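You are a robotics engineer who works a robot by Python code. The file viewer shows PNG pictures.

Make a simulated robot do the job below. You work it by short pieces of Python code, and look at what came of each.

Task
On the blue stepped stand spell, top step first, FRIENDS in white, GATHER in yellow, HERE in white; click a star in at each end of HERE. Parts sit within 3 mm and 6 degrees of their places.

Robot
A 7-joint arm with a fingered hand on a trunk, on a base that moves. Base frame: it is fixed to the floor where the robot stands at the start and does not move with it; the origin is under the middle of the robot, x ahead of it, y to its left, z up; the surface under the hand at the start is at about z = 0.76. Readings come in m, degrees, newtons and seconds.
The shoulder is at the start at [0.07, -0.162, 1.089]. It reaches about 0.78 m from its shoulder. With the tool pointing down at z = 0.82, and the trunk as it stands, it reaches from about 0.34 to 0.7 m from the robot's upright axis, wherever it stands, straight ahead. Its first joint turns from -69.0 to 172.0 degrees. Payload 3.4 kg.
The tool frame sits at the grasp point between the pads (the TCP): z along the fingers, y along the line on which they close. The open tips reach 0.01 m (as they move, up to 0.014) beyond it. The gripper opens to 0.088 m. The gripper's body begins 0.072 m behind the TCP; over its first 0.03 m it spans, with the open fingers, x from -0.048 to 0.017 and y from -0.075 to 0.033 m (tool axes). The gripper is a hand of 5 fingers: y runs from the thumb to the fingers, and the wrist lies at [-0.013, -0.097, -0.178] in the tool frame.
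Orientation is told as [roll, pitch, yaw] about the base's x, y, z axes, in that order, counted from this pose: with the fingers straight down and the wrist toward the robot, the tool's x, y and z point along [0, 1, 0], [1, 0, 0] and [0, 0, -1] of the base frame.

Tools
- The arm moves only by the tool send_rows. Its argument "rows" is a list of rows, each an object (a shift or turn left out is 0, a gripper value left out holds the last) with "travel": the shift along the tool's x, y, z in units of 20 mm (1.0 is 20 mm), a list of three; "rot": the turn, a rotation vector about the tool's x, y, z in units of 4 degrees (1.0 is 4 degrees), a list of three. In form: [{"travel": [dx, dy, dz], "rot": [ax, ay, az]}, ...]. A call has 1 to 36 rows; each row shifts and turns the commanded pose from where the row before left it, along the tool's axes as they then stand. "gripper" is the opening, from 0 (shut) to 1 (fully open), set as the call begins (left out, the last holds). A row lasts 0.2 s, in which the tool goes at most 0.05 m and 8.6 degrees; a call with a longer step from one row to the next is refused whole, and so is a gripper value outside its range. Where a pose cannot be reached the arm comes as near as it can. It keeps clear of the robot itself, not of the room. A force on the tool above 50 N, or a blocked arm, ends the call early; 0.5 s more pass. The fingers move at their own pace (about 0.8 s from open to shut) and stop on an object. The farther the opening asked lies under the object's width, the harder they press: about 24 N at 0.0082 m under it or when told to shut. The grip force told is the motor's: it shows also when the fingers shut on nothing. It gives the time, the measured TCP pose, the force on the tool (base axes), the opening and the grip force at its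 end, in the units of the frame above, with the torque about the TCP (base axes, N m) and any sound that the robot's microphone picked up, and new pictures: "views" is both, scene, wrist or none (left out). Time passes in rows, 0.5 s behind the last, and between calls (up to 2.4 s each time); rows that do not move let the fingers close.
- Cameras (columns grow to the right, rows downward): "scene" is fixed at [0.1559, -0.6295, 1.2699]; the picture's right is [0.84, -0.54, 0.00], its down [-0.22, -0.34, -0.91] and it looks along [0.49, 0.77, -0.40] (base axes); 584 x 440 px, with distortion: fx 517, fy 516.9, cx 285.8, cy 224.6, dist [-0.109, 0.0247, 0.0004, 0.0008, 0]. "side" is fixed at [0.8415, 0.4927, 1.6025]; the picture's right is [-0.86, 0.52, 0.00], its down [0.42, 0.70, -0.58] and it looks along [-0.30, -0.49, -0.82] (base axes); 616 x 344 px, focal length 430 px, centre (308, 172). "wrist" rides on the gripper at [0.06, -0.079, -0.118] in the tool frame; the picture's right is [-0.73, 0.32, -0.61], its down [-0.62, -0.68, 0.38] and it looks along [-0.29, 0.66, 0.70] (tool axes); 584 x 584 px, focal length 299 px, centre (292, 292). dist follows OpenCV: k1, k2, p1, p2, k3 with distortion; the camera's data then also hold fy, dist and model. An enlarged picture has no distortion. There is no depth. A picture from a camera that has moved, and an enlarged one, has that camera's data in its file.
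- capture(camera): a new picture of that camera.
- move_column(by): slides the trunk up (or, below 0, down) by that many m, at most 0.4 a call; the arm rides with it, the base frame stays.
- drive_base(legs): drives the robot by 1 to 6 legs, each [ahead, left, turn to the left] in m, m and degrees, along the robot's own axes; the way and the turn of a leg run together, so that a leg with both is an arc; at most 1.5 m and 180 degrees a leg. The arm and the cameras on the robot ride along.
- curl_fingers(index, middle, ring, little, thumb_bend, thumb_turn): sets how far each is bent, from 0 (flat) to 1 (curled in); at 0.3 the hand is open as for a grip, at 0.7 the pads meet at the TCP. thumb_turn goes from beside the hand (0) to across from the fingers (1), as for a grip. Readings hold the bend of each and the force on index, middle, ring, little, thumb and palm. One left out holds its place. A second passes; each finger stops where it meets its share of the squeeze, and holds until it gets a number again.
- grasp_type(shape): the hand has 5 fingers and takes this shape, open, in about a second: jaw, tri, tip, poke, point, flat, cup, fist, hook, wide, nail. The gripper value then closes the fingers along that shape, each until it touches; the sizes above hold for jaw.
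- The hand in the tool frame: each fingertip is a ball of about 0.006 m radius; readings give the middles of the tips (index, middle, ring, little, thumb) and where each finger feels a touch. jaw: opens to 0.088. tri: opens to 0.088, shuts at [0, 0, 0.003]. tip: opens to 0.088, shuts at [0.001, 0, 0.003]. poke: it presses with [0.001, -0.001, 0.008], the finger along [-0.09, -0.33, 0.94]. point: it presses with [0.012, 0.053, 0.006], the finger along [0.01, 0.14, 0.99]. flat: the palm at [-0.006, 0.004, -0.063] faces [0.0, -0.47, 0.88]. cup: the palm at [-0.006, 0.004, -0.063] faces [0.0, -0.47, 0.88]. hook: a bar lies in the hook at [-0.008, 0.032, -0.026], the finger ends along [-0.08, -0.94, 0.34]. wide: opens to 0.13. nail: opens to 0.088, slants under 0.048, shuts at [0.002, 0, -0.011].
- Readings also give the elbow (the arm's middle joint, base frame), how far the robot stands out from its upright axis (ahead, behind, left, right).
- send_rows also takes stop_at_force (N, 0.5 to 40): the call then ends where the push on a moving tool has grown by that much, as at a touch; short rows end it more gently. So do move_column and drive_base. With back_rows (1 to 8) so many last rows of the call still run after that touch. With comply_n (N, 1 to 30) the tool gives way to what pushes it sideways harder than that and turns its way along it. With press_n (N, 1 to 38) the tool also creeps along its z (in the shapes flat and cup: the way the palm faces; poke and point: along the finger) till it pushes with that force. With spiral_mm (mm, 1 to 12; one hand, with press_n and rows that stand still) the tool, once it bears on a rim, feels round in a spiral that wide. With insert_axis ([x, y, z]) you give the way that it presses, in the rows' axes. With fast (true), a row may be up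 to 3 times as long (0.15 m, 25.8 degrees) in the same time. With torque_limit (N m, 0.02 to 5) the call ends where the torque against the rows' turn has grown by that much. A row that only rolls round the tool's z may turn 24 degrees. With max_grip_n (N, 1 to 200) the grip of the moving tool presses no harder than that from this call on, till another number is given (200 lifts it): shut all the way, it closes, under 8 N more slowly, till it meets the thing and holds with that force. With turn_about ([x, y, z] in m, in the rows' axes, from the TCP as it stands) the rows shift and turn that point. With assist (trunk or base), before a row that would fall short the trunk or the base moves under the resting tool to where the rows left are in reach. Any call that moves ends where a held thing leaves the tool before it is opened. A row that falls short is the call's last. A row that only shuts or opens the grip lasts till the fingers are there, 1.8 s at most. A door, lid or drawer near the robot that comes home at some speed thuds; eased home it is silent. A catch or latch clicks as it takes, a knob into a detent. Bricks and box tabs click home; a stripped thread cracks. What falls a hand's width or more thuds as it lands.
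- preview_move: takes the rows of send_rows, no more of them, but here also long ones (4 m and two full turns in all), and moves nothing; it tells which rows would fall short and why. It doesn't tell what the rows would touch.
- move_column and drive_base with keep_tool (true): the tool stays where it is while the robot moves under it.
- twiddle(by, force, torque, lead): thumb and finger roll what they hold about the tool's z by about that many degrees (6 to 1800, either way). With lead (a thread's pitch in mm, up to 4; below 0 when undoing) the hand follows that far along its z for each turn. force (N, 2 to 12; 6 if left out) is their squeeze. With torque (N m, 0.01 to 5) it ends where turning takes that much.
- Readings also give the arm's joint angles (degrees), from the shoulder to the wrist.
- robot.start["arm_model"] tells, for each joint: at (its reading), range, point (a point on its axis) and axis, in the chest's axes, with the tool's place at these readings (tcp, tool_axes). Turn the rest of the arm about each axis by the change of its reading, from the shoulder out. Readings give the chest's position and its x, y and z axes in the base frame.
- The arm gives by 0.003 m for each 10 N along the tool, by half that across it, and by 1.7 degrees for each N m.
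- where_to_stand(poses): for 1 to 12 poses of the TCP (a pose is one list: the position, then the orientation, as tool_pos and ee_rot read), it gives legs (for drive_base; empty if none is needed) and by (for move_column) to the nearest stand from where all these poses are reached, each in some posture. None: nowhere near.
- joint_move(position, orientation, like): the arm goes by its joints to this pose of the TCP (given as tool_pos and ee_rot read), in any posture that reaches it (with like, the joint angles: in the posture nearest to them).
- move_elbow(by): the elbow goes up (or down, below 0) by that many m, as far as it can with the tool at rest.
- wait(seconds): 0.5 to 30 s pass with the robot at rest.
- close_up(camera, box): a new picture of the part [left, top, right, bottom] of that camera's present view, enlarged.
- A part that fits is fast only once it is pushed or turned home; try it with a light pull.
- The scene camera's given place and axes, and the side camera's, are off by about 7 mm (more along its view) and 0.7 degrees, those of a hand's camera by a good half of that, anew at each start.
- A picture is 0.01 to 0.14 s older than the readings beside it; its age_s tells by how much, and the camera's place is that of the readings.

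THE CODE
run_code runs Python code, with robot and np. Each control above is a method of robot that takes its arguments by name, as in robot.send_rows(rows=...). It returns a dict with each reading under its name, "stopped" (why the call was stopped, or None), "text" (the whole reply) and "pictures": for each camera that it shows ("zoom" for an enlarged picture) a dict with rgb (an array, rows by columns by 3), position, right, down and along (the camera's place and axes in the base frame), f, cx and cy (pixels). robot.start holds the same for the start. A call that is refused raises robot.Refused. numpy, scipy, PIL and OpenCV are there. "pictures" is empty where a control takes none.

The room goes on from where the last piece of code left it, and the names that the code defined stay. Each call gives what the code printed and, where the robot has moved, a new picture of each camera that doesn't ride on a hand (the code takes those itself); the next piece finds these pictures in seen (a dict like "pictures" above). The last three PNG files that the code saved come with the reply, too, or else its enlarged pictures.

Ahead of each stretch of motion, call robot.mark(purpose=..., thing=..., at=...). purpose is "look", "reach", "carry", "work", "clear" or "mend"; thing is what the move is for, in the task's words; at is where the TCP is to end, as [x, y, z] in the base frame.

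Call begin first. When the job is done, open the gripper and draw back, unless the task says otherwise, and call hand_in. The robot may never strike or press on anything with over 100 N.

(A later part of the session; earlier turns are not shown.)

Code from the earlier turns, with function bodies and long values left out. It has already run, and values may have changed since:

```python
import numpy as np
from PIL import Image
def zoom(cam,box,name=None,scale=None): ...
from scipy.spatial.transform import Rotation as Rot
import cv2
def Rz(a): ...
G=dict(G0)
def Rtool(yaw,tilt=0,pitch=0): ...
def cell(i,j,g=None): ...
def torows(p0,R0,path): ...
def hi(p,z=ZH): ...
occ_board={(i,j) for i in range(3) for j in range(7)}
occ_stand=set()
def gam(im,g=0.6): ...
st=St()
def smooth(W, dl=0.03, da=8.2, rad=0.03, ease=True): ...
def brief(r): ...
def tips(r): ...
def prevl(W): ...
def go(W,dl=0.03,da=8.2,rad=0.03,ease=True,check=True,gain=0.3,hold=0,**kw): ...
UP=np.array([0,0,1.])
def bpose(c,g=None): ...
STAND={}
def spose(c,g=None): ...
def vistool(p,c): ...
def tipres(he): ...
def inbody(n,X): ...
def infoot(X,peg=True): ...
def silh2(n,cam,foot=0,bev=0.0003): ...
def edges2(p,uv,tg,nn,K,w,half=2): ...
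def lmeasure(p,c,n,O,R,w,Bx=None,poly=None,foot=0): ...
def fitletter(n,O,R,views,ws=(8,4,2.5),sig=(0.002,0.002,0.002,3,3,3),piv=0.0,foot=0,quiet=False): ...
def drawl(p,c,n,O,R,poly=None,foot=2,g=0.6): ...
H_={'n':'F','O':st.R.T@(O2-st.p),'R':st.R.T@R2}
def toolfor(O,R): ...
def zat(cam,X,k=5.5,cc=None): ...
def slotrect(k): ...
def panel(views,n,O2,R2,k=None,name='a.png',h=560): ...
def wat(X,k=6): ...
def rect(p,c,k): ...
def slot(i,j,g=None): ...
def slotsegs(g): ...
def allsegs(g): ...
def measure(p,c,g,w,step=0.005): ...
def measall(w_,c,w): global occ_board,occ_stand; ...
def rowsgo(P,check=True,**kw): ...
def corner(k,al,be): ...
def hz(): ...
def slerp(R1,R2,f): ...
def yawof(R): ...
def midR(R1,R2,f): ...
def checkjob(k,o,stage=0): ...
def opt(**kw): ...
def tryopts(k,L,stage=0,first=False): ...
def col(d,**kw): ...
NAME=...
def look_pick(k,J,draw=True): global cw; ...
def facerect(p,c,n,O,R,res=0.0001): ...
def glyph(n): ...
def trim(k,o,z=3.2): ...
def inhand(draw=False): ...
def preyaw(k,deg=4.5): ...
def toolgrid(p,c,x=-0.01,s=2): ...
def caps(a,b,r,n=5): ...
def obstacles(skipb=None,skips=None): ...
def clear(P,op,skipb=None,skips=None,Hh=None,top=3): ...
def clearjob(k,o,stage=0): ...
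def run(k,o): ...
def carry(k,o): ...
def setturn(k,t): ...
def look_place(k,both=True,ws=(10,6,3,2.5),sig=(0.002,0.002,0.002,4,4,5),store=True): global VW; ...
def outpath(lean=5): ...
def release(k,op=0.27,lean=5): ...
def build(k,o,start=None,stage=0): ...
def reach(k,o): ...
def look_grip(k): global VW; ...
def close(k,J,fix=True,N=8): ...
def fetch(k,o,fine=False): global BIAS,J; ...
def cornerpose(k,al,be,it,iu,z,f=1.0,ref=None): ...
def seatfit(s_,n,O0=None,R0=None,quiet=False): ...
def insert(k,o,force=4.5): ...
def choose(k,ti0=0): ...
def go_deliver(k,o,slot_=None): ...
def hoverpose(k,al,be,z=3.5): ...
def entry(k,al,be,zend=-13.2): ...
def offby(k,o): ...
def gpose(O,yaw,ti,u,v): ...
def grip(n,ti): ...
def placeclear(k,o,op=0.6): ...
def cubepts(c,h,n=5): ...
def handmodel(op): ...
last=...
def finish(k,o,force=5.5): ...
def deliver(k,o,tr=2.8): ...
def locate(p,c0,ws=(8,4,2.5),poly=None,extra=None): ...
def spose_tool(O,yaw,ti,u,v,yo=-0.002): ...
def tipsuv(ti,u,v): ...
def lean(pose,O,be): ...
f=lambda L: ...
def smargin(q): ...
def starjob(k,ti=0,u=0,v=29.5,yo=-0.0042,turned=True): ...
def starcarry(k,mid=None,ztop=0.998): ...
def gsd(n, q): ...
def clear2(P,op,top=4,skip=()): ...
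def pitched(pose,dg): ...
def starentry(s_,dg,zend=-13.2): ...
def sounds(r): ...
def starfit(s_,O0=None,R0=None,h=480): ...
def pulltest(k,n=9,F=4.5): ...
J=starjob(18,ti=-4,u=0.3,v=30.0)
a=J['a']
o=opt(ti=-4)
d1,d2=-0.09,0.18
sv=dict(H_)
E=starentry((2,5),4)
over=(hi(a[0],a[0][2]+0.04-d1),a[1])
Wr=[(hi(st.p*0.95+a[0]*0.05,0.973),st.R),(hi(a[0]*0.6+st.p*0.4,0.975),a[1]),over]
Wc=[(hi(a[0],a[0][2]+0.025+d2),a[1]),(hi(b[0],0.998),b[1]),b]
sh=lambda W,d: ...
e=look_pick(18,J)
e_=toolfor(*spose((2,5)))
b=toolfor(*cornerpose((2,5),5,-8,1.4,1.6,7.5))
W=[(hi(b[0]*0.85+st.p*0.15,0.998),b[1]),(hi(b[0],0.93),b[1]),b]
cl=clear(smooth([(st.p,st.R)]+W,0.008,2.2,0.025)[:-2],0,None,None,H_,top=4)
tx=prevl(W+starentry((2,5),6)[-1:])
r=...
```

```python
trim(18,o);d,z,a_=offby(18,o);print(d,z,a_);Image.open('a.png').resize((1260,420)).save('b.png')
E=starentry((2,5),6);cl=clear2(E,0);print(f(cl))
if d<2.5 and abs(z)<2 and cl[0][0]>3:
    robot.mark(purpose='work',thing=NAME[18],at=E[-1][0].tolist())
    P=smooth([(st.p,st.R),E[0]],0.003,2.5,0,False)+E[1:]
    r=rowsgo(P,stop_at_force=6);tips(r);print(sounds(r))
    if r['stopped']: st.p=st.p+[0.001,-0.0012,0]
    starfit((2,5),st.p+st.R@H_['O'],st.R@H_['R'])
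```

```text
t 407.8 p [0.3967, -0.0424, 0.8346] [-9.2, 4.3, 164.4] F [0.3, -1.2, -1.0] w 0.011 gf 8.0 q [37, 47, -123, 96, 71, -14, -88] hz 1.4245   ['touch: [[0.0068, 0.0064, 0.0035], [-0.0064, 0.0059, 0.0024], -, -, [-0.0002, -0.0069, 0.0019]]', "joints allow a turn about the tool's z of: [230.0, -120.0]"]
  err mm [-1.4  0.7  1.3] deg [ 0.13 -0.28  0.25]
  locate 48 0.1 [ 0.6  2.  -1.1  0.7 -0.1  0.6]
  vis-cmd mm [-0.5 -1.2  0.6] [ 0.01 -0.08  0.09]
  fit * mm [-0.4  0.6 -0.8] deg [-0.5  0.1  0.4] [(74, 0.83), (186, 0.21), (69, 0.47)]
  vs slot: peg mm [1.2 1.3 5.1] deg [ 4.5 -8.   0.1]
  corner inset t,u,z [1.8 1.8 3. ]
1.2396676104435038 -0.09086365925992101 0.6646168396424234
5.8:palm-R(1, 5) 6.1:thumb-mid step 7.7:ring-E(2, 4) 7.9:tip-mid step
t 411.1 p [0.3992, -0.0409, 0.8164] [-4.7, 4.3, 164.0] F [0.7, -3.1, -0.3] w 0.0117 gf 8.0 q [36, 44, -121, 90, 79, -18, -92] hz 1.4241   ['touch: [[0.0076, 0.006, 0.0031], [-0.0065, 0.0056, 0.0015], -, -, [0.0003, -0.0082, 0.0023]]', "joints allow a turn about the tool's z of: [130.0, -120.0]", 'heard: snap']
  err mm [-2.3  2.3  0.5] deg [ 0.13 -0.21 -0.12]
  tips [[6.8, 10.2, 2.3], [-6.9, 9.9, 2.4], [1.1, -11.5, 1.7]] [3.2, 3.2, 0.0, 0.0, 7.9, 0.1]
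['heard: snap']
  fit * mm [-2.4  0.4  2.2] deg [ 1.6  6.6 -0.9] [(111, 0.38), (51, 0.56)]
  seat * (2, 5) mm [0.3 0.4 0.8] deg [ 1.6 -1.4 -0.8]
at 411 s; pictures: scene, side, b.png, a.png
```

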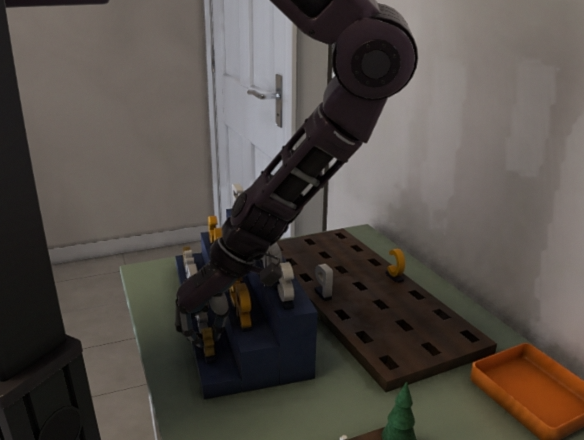

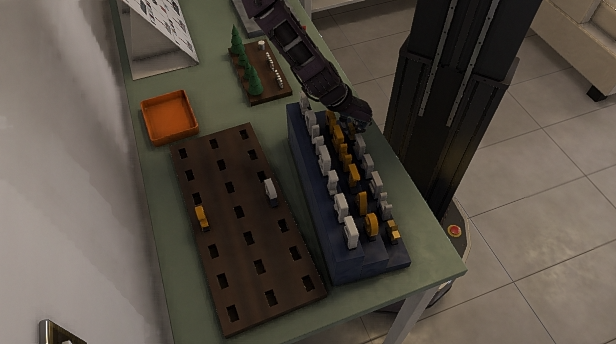

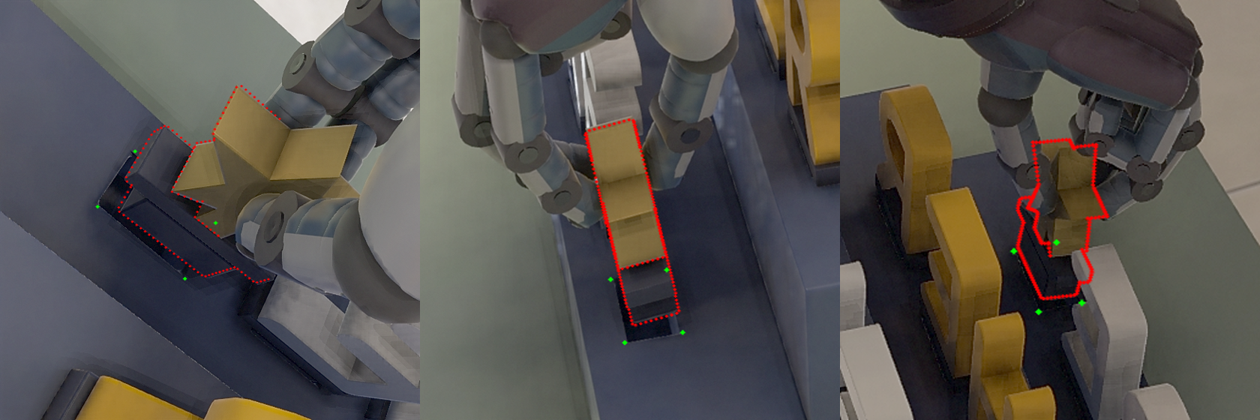

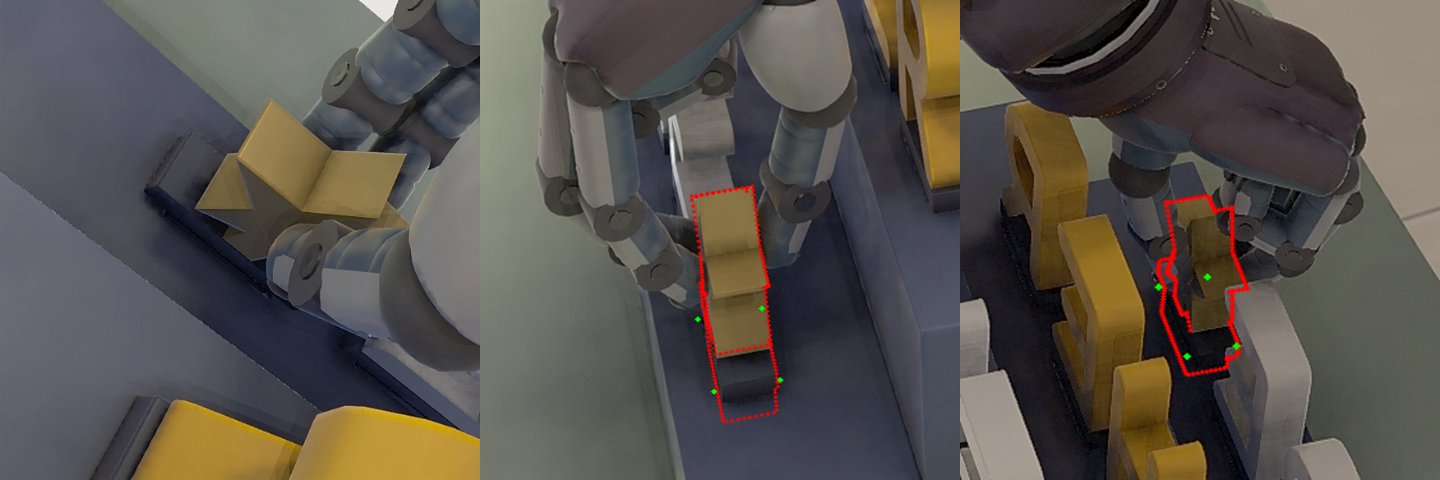

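```python
robot.mark(purpose='work',thing=NAME[18],at=(st.p-0.001*UP).tolist())
p0=np.array(last['tool_pos'])
P=[(st.p+np.array([0.0002,-0.0008,0])*min(1,(i+1)/2)-0.0005*(i+1)*UP,st.R) for i in range(7)];P+=[P[-1]]*2
r=robot.send_rows(rows=torows(st.p,st.R,P),stop_at_force=4.5);brief(r);tips(r);dp=np.array(r['tool_pos'])-p0;print('moved',(dp*1000).round(1),sounds(r));st.p=st.p+dp;last=r
starfit((2,5));Image.open('a.png').resize((1200,400)).save('b.png')
Fz=r['contact_force'][2]
r=pulltest(18,n=12,F=float(max(Fz,0)+3.0))
starfit((2,5))
```

```text
t 412.5 p [0.3994, -0.0411, 0.8159] [-4.7, 4.3, 164.0] F [-0.1, -1.0, 2.0] w 0.0113 gf 8.2 q [36, 44, -121, 90, 80, -18, -93] hz 1.4241 STOP stopped in row 5: the force on the tool changed by as much as was asked; the commanded pose now lies on the row's line, as far along as the tool got ['touch: [[0.0067, 0.0065, 0.0029], [-0.0072, 0.0049, 0.0017], -, -, [0.0009, -0.0081, 0.0021]]', "joints allow a turn about the tool's z of: [130.0, -120.0]", "stopped in row 5: the force on the tool changed by as much as was asked; the commanded pose now lies on the row's line, as far along as the tool got"]
  tips [[6.8, 10.2, 2.3], [-7.1, 9.1, 0.9], [-0.1, -12.2, 1.9]] [3.8, 3.6, 0.0, 0.1, 7.6, 0.0]
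moved [ 0.2 -0.2 -0.5] []
  fit * mm [0.2 0.2 0.6] deg [ 1.6 -0.4 -0.3] [(108, 0.31), (52, 0.39)]
  seat * (2, 5) mm [0.2 0.2 0.6] deg [ 1.6 -0.4 -0.3]
t 414.3 p [0.3996, -0.041, 0.8166] [-4.7, 4.3, 164.0] F [-0.1, -3.3, -1.2] w 0.0113 gf 8.1 q [36, 44, -121, 90, 80, -18, -93] hz 1.4241 STOP stopped in row 6: the force on the tool changed by as much as was asked; the commanded pose now lies on the row's line, as far along as the tool got ['touch: [[0.0064, 0.0065, 0.0021], [-0.0078, 0.0061, 0.003], -, -, [-0.0001, -0.0078, 0.002]]', "joints allow a turn about the tool's z of: [130.0, -120.0]", "stopped in row 6: the force on the tool changed by as much as was asked; the commanded pose now lies on the row's line, as far along as the tool got"]
  tips [[6.8, 10.2, 2.3], [-7.0, 10.3, 2.1], [0.4, -12.4, 2.1]] [3.3, 3.2, 0.1, 0.0, 7.0, 0.1]
  rose mm [0.2 0.1 0.7] []
  fit * mm [0.2 0.2 0.6] deg [ 1.8 -0.3 -0.4] [(112, 0.35), (56, 0.39)]
  seat * (2, 5) mm [0.2 0.2 0.6] deg [ 1.8 -0.3 -0.4]
at 414 s; pictures: scene, side, b.png, a.png
```

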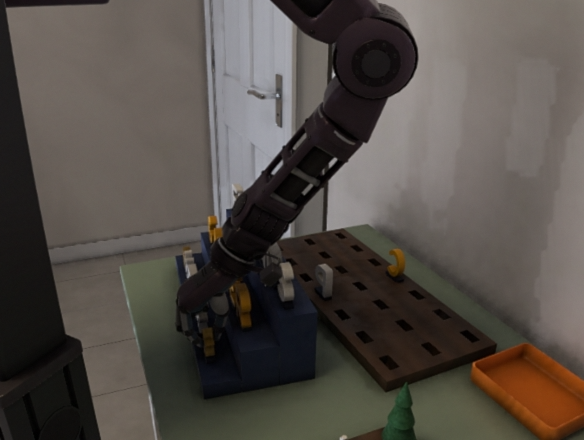

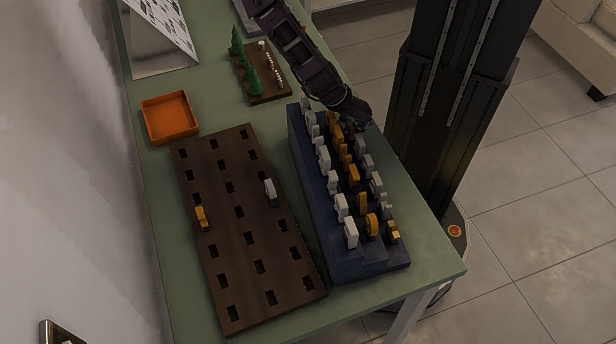

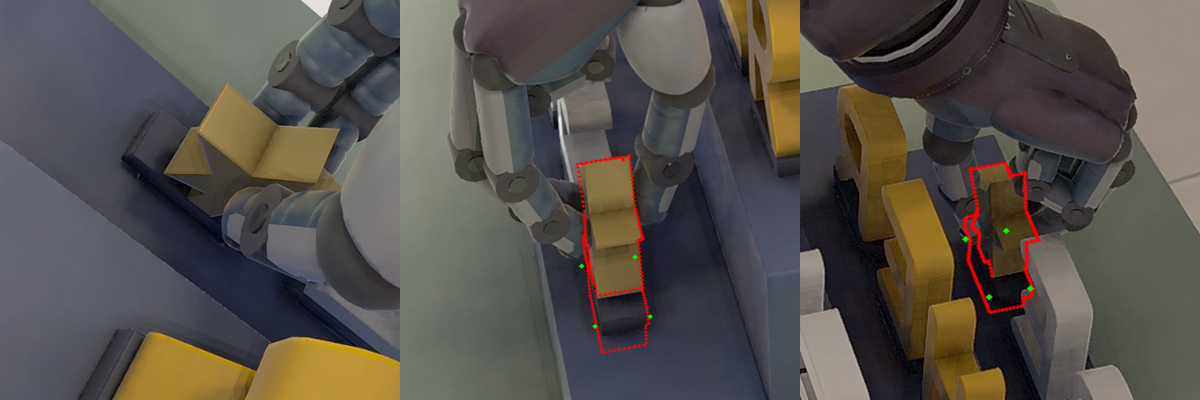

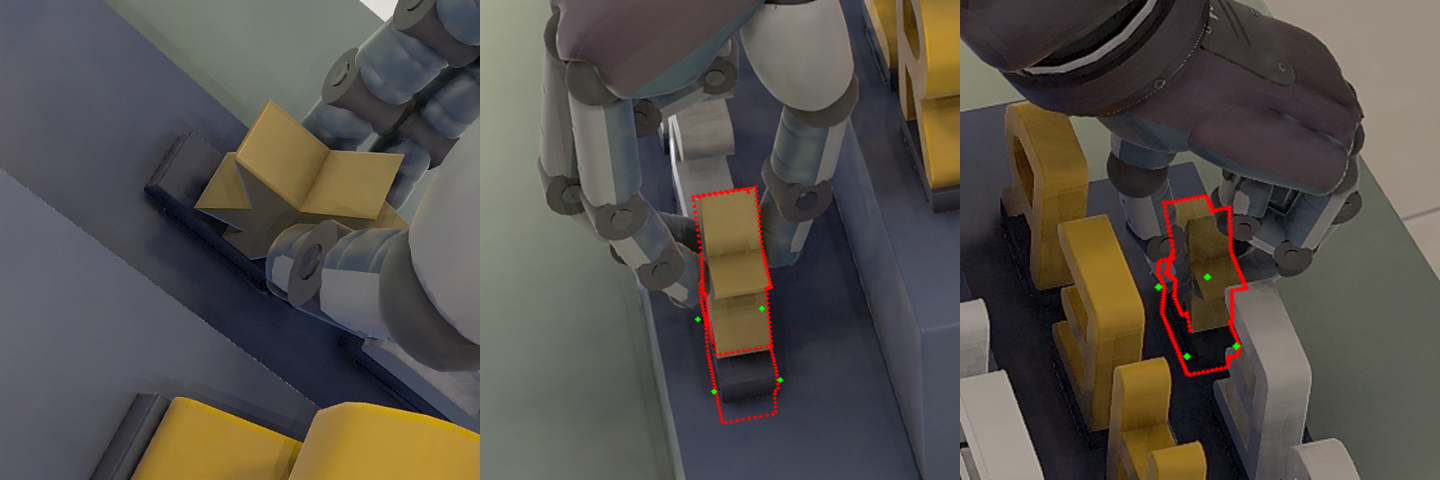

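```python
occ_stand.add((2,5));STAND[(2,5)]='*'
release(18,op=0.25,lean=4);print(sounds(last))
import io,contextlib
res={}
for s_,n in sorted(STAND.items()):
    with contextlib.redirect_stdout(io.StringIO()):
        V,O2,R2,d,a_=seatfit(s_,n)
    res[s_]=(d,a_);print(s_,n,'mm',d.round(1),'deg',a_.round(1))
starfit((2,5))
```

```text
t 417.5 p [0.3983, -0.0414, 0.958] [-4.5, 8.2, 164.0] F [-0.2, 0.4, 0.3] w 0.0217 gf 0.1 q [40, 63, -111, 128, 49, -41, -63] hz 1.4241   ["joints allow a turn about the tool's z of: [160.0, -100.0]"]
  err mm [-3.6  1.9  0. ] deg [ 0.   -0.07 -0.14]
[]
(0, 0) F mm [-0.   0.4 -0.9] deg [ 0.1 -0.1  1.6]
(0, 1) R mm [ 0.5  0.7 -0.8] deg [ 0.4  0.  -0.1]
(0, 2) I mm [-0.1  0.3 -0.7] deg [-0.1  0.1  1.6]
(0, 3) E mm [ 0.4  0.2 -0.6] deg [-0.1  0.1 -0. ]
(0, 4) N mm [-0.2  0.3 -0.6] deg [-0.1 -0.   0.9]
(0, 5) D mm [-0.3  0.2 -0.7] deg [-0.5  0.1  1. ]
(0, 6) S mm [-0.1  0.3 -0.5] deg [ 0.1  0.1 -1.2]
(1, 0) G mm [-0.2  1.2 -0.3] deg [ 0.9 -0.1  0. ]
(1, 1) A mm [1.3 1.2 2.5] deg [-0.   0.1  0. ]
(1, 2) T mm [-0.2 -0.2 -0.6] deg [-0.  -0.1 -1. ]
(1, 3) H mm [-0.4 -0.4 -0.5] deg [ 0.1 -0.1  0.3]
(1, 4) E mm [-0.2  0.4 -0.5] deg [-0.   0.  -0.1]
(1, 5) R mm [-0.4  0.3 -0.7] deg [ 0.4 -0.1  0.1]
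(2, 0) * mm [-0.  -0.1  0.1] deg [-0.3  0.6 -0.2]
(2, 1) H mm [-0.3  0.1 -0.7] deg [ 0.1 -0.3 -0.4]
(2, 2) E mm [-0.5 -0.4 -0.6] deg [-0.1  0.  -0.2]
(2, 3) R mm [-0.3 -0.2 -0.6] deg [ 0.2 -0.1 -0.9]
(2, 4) E mm [-0.1 -0.6 -0.5] deg [-0.   0.   0.1]
(2, 5) * mm [ 0.1 -0.5 -0.1] deg [ 0.1 -0.1 -0.1]
  fit * mm [ 0.1 -0.6 -0.1] deg [ 0.1 -0.2 -0.1] [(134, 0.27), (97, 0.35)]
  seat * (2, 5) mm [ 0.1 -0.6 -0.1] deg [ 0.1 -0.2 -0.1]
at 418 s; pictures: scene, side, a.png
```

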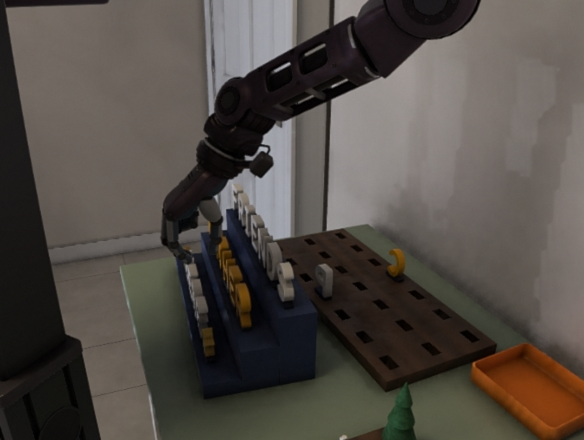

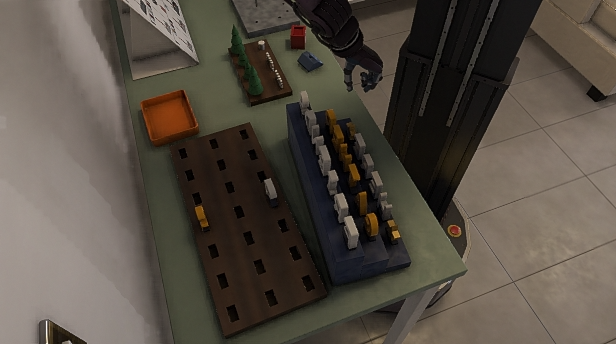

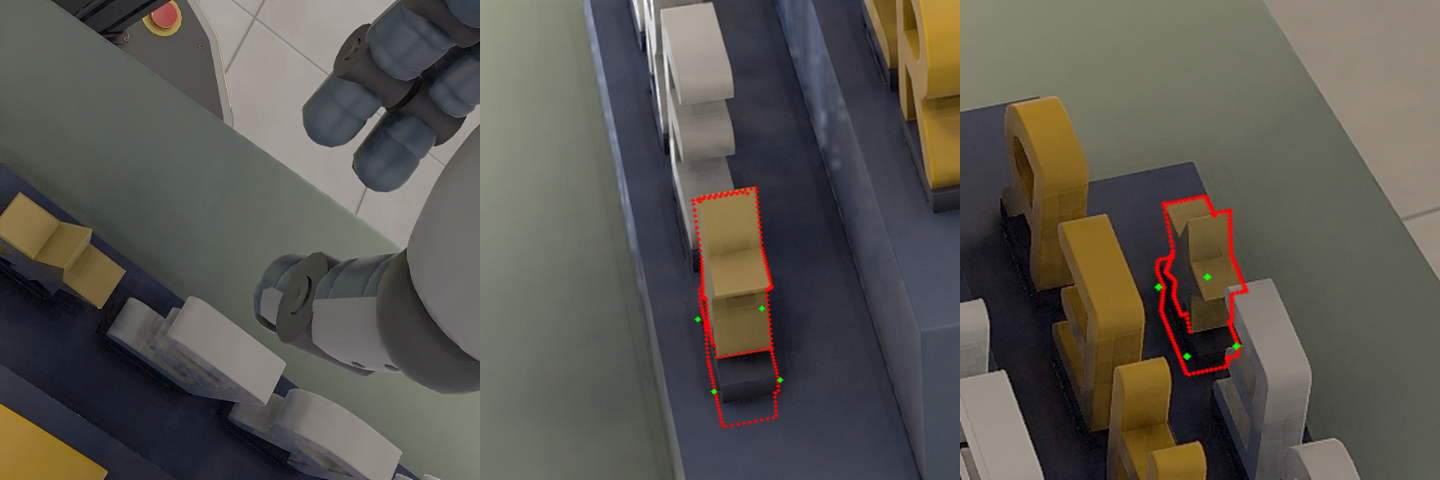

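```python
tgt=None
for p_,yaw in (([0.40,-0.20,1.06],110),([0.42,-0.20,1.05],120),([0.42,-0.18,1.03],130),([0.44,-0.18,1.03],100),([0.44,-0.16,1.02],140)):
    W=[(st.p+np.array([0.002,-0.015,0.02]),st.R),(np.array(p_),Rtool(yaw))];tx=prevl(W);print(p_,yaw,tx[:110])
    if tx.startswith('every'): tgt=W;break
if tgt:
    print(f(clear(smooth([(st.p,st.R)]+tgt,0.008,2.2,0.02),3,top=3)))
    robot.mark(purpose='clear',thing='the blue stepped stand',at=tgt[-1][0].tolist())
    go(tgt,rad=0.02,gripper=1)
    for s_,n in sorted(STAND.items()):
        with contextlib.redirect_stdout(io.StringIO()):
            V,O2,R2,d,a_=seatfit(s_,n)
        print(s_,n,'mm',d.round(1),'deg',a_.round(1))
        if s_==(1,1): panel(V,n,O2,R2,s_,name='b.png',h=480)
    z1=zat('scene',slot(1,3)+0.02*UP,2.0);z2=zat('side',slot(1,2)+0.03*UP,1.7)
    Image.fromarray(np.hstack([cv2.resize(gam(z1['rgb']),(880,667),interpolation=cv2.INTER_CUBIC),cv2.resize(gam(z2['rgb'])[:,120:500],(737,667),interpolation=cv2.INTER_CUBIC)])).save('a.png')
```

```text
[0.4, -0.2, 1.06] 110 every row is in reach
64.4:tip-s(0, 5) 64.4:tip-s(0, 6) 65.9:thumb-s(0, 6)
t 420.5 p [0.4014, -0.2011, 1.0621] [0.2, -0.2, 110.0] F [-0.7, 0.2, 0.4] w 0.0824 gf 0.1 q [52, 116, -128, 130, 129, -21, -127] hz 1.423   ["joints allow a turn about the tool's z of: [40.0, -100.0]"]
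  err mm [ 1.4 -1.1  2.1] deg [0.12 0.26 0.  ]
(0, 0) F mm [-0.1  0.3 -0.8] deg [-0.1 -0.   1.6]
(0, 1) R mm [ 0.5  0.7 -0.8] deg [ 0.4  0.  -0.1]
(0, 2) I mm [-0.1  0.3 -0.7] deg [-0.1  0.1  1.6]
(0, 3) E mm [ 0.4  0.2 -0.6] deg [-0.1  0.1 -0. ]
(0, 4) N mm [-0.2  0.3 -0.6] deg [-0.1 -0.   0.9]
(0, 5) D mm [-0.3  0.3 -0.7] deg [-0.4  0.1  1. ]
(0, 6) S mm [-0.1  0.3 -0.5] deg [ 0.1  0.1 -1.2]
(1, 0) G mm [-0.3  1.  -0.8] deg [ 0.8 -0.1 -0.1]
(1, 1) A mm [ 0.4 -0.5 -0.5] deg [ 0.1 -0.   0.1]
(1, 2) T mm [-0.2 -0.2 -0.6] deg [-0.  -0.1 -1.1]
(1, 3) H mm [-0.4 -0.4 -0.5] deg [ 0.1 -0.1  0.3]
(1, 4) E mm [-0.1  0.4 -0.5] deg [ 0.   0.  -0.1]
(1, 5) R mm [-0.4  0.3 -0.7] deg [ 0.5 -0.1  0.1]
(2, 0) * mm [-0.1 -0.2 -0. ] deg [-0.4  0.5  0. ]
(2, 1) H mm [-0.4  0.1 -0.6] deg [ 0.1 -0.1 -0.5]
(2, 2) E mm [-0.5 -0.5 -0.6] deg [-0.2  0.  -0.2]
(2, 3) R mm [-0.3 -0.1 -0.6] deg [ 0.2 -0.  -0.9]
(2, 4) E mm [-0.1 -0.6 -0.5] deg [0.  0.  0.1]
(2, 5) * mm [ 0.1 -0.6 -0.1] deg [ 0.1 -0.2 -0.1]
at 421 s; pictures: scene, side, b.png, a.png
```

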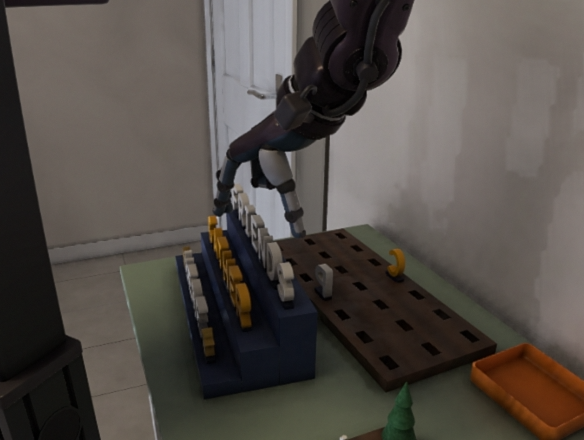

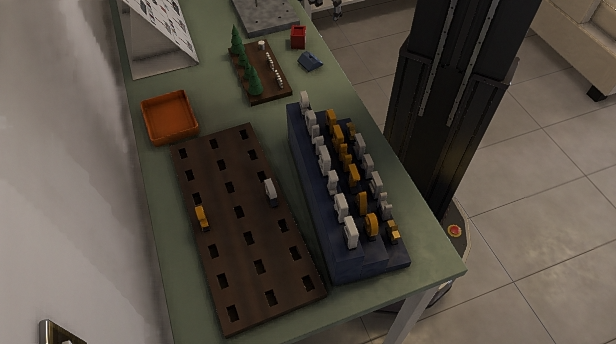

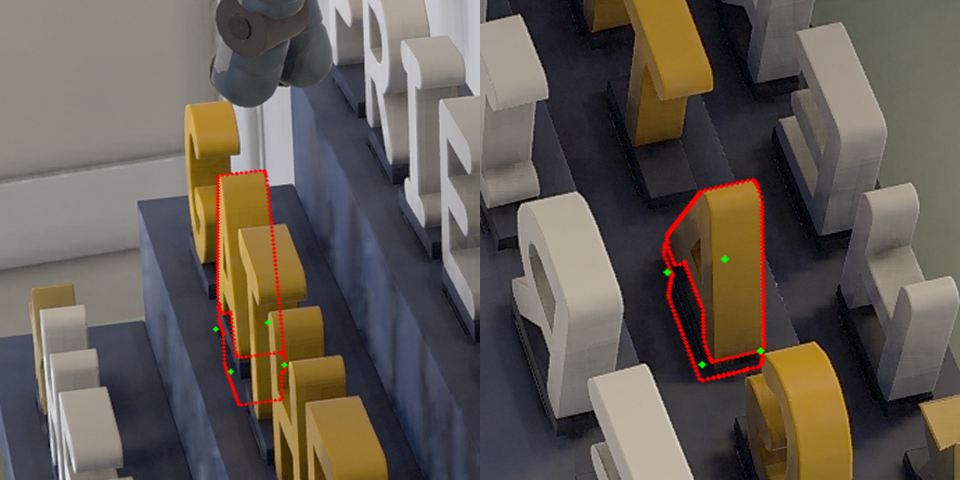

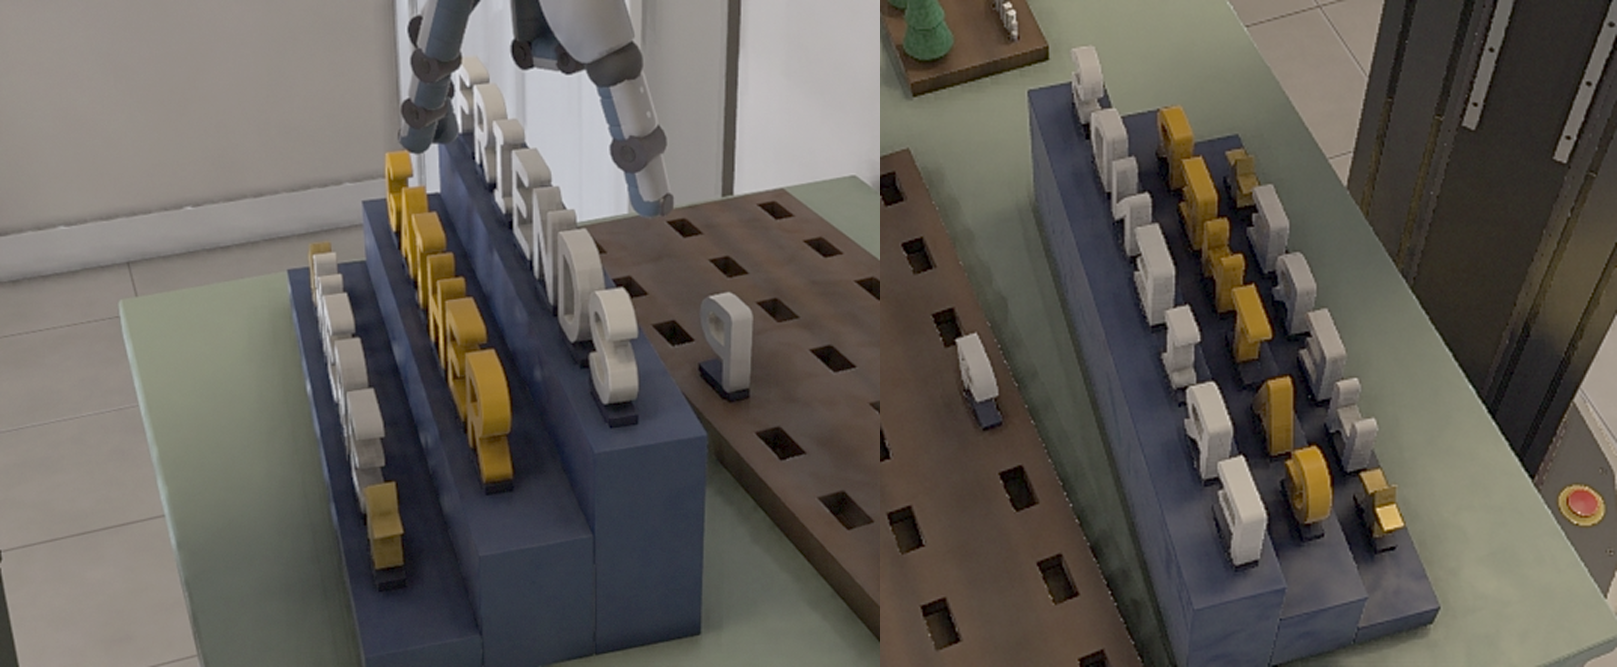

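```python
w=robot.capture(camera='wrist')['pictures']['wrist']['rgb']
s1=robot.capture(camera='side')['pictures']['side']['rgb'];c1=robot.capture(camera='scene')['pictures']['scene']['rgb']
S0=robot.start['pictures'];print(S0.keys())
top=np.hstack([S0['side']['rgb'],s1]);bot=np.hstack([cv2.resize(S0['scene']['rgb'],(616,464)),cv2.resize(c1,(616,464))])
Image.fromarray(gam(np.vstack([top,bot]),0.75)).save('a.png')
z=zoom('wrist',[130,130,400,400]);Image.fromarray(np.hstack([gam(w),cv2.resize(gam(z['rgb']),(584,584))])).save('b.png')
```

```text
dict_keys(['scene', 'wrist', 'side'])
at 421 s; pictures: a.png, b.png
```

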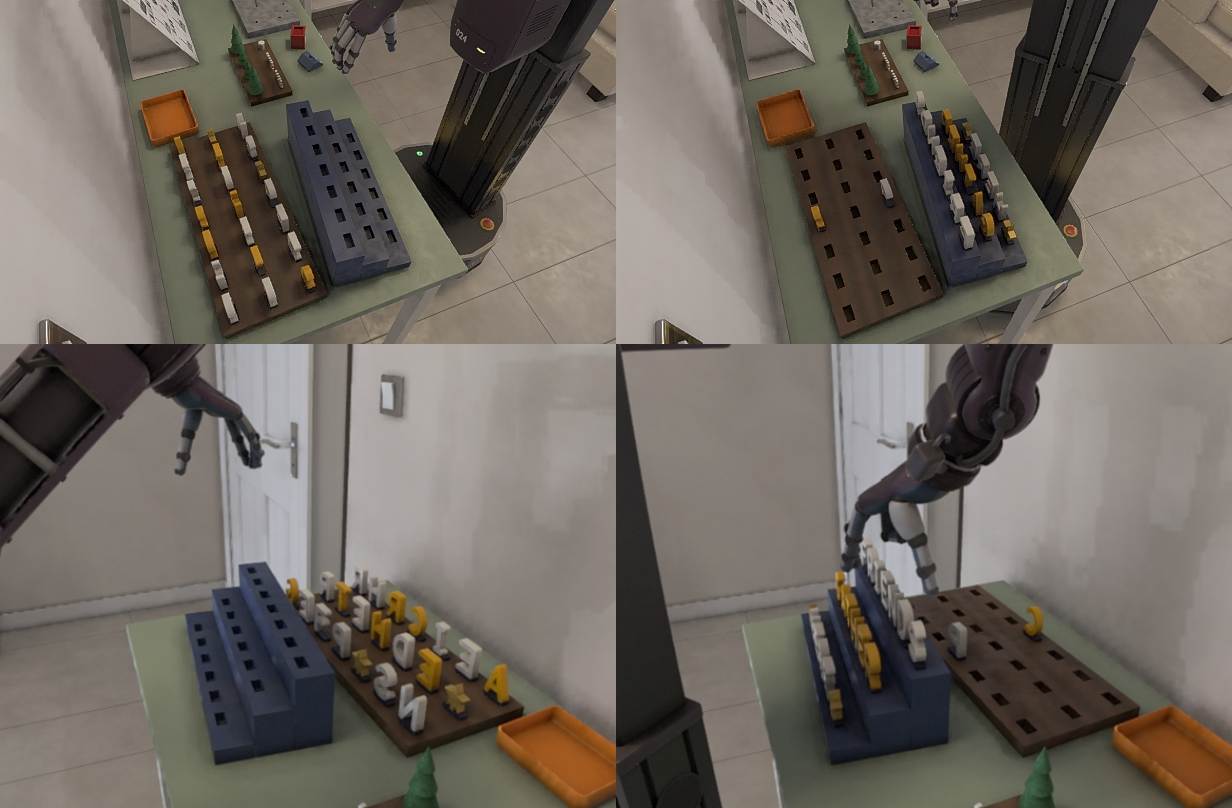

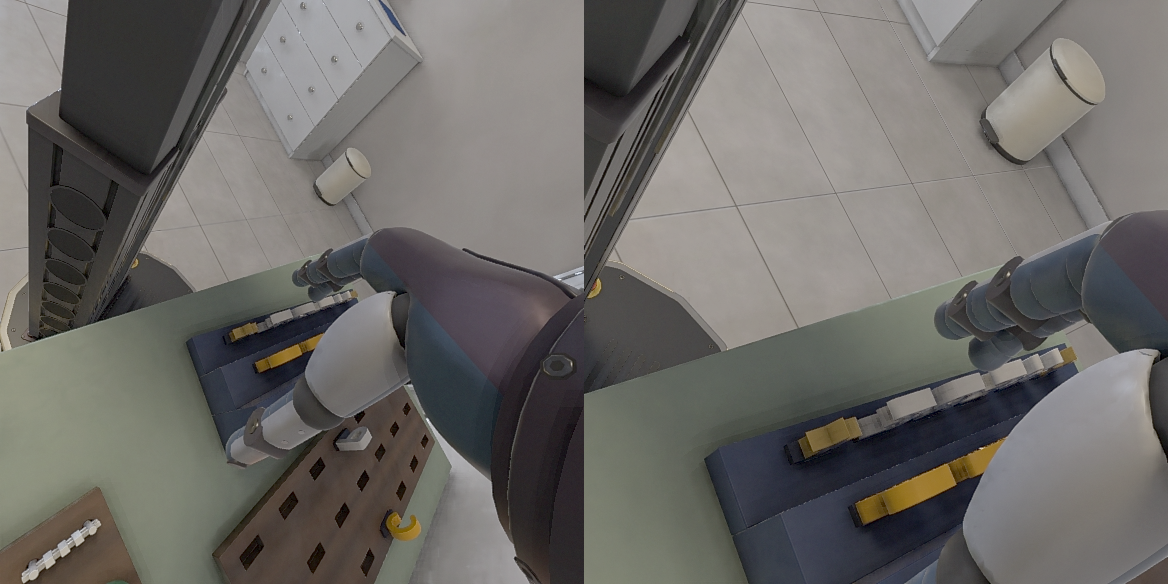

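Request:
hand_in()

```text
Handed in.
```

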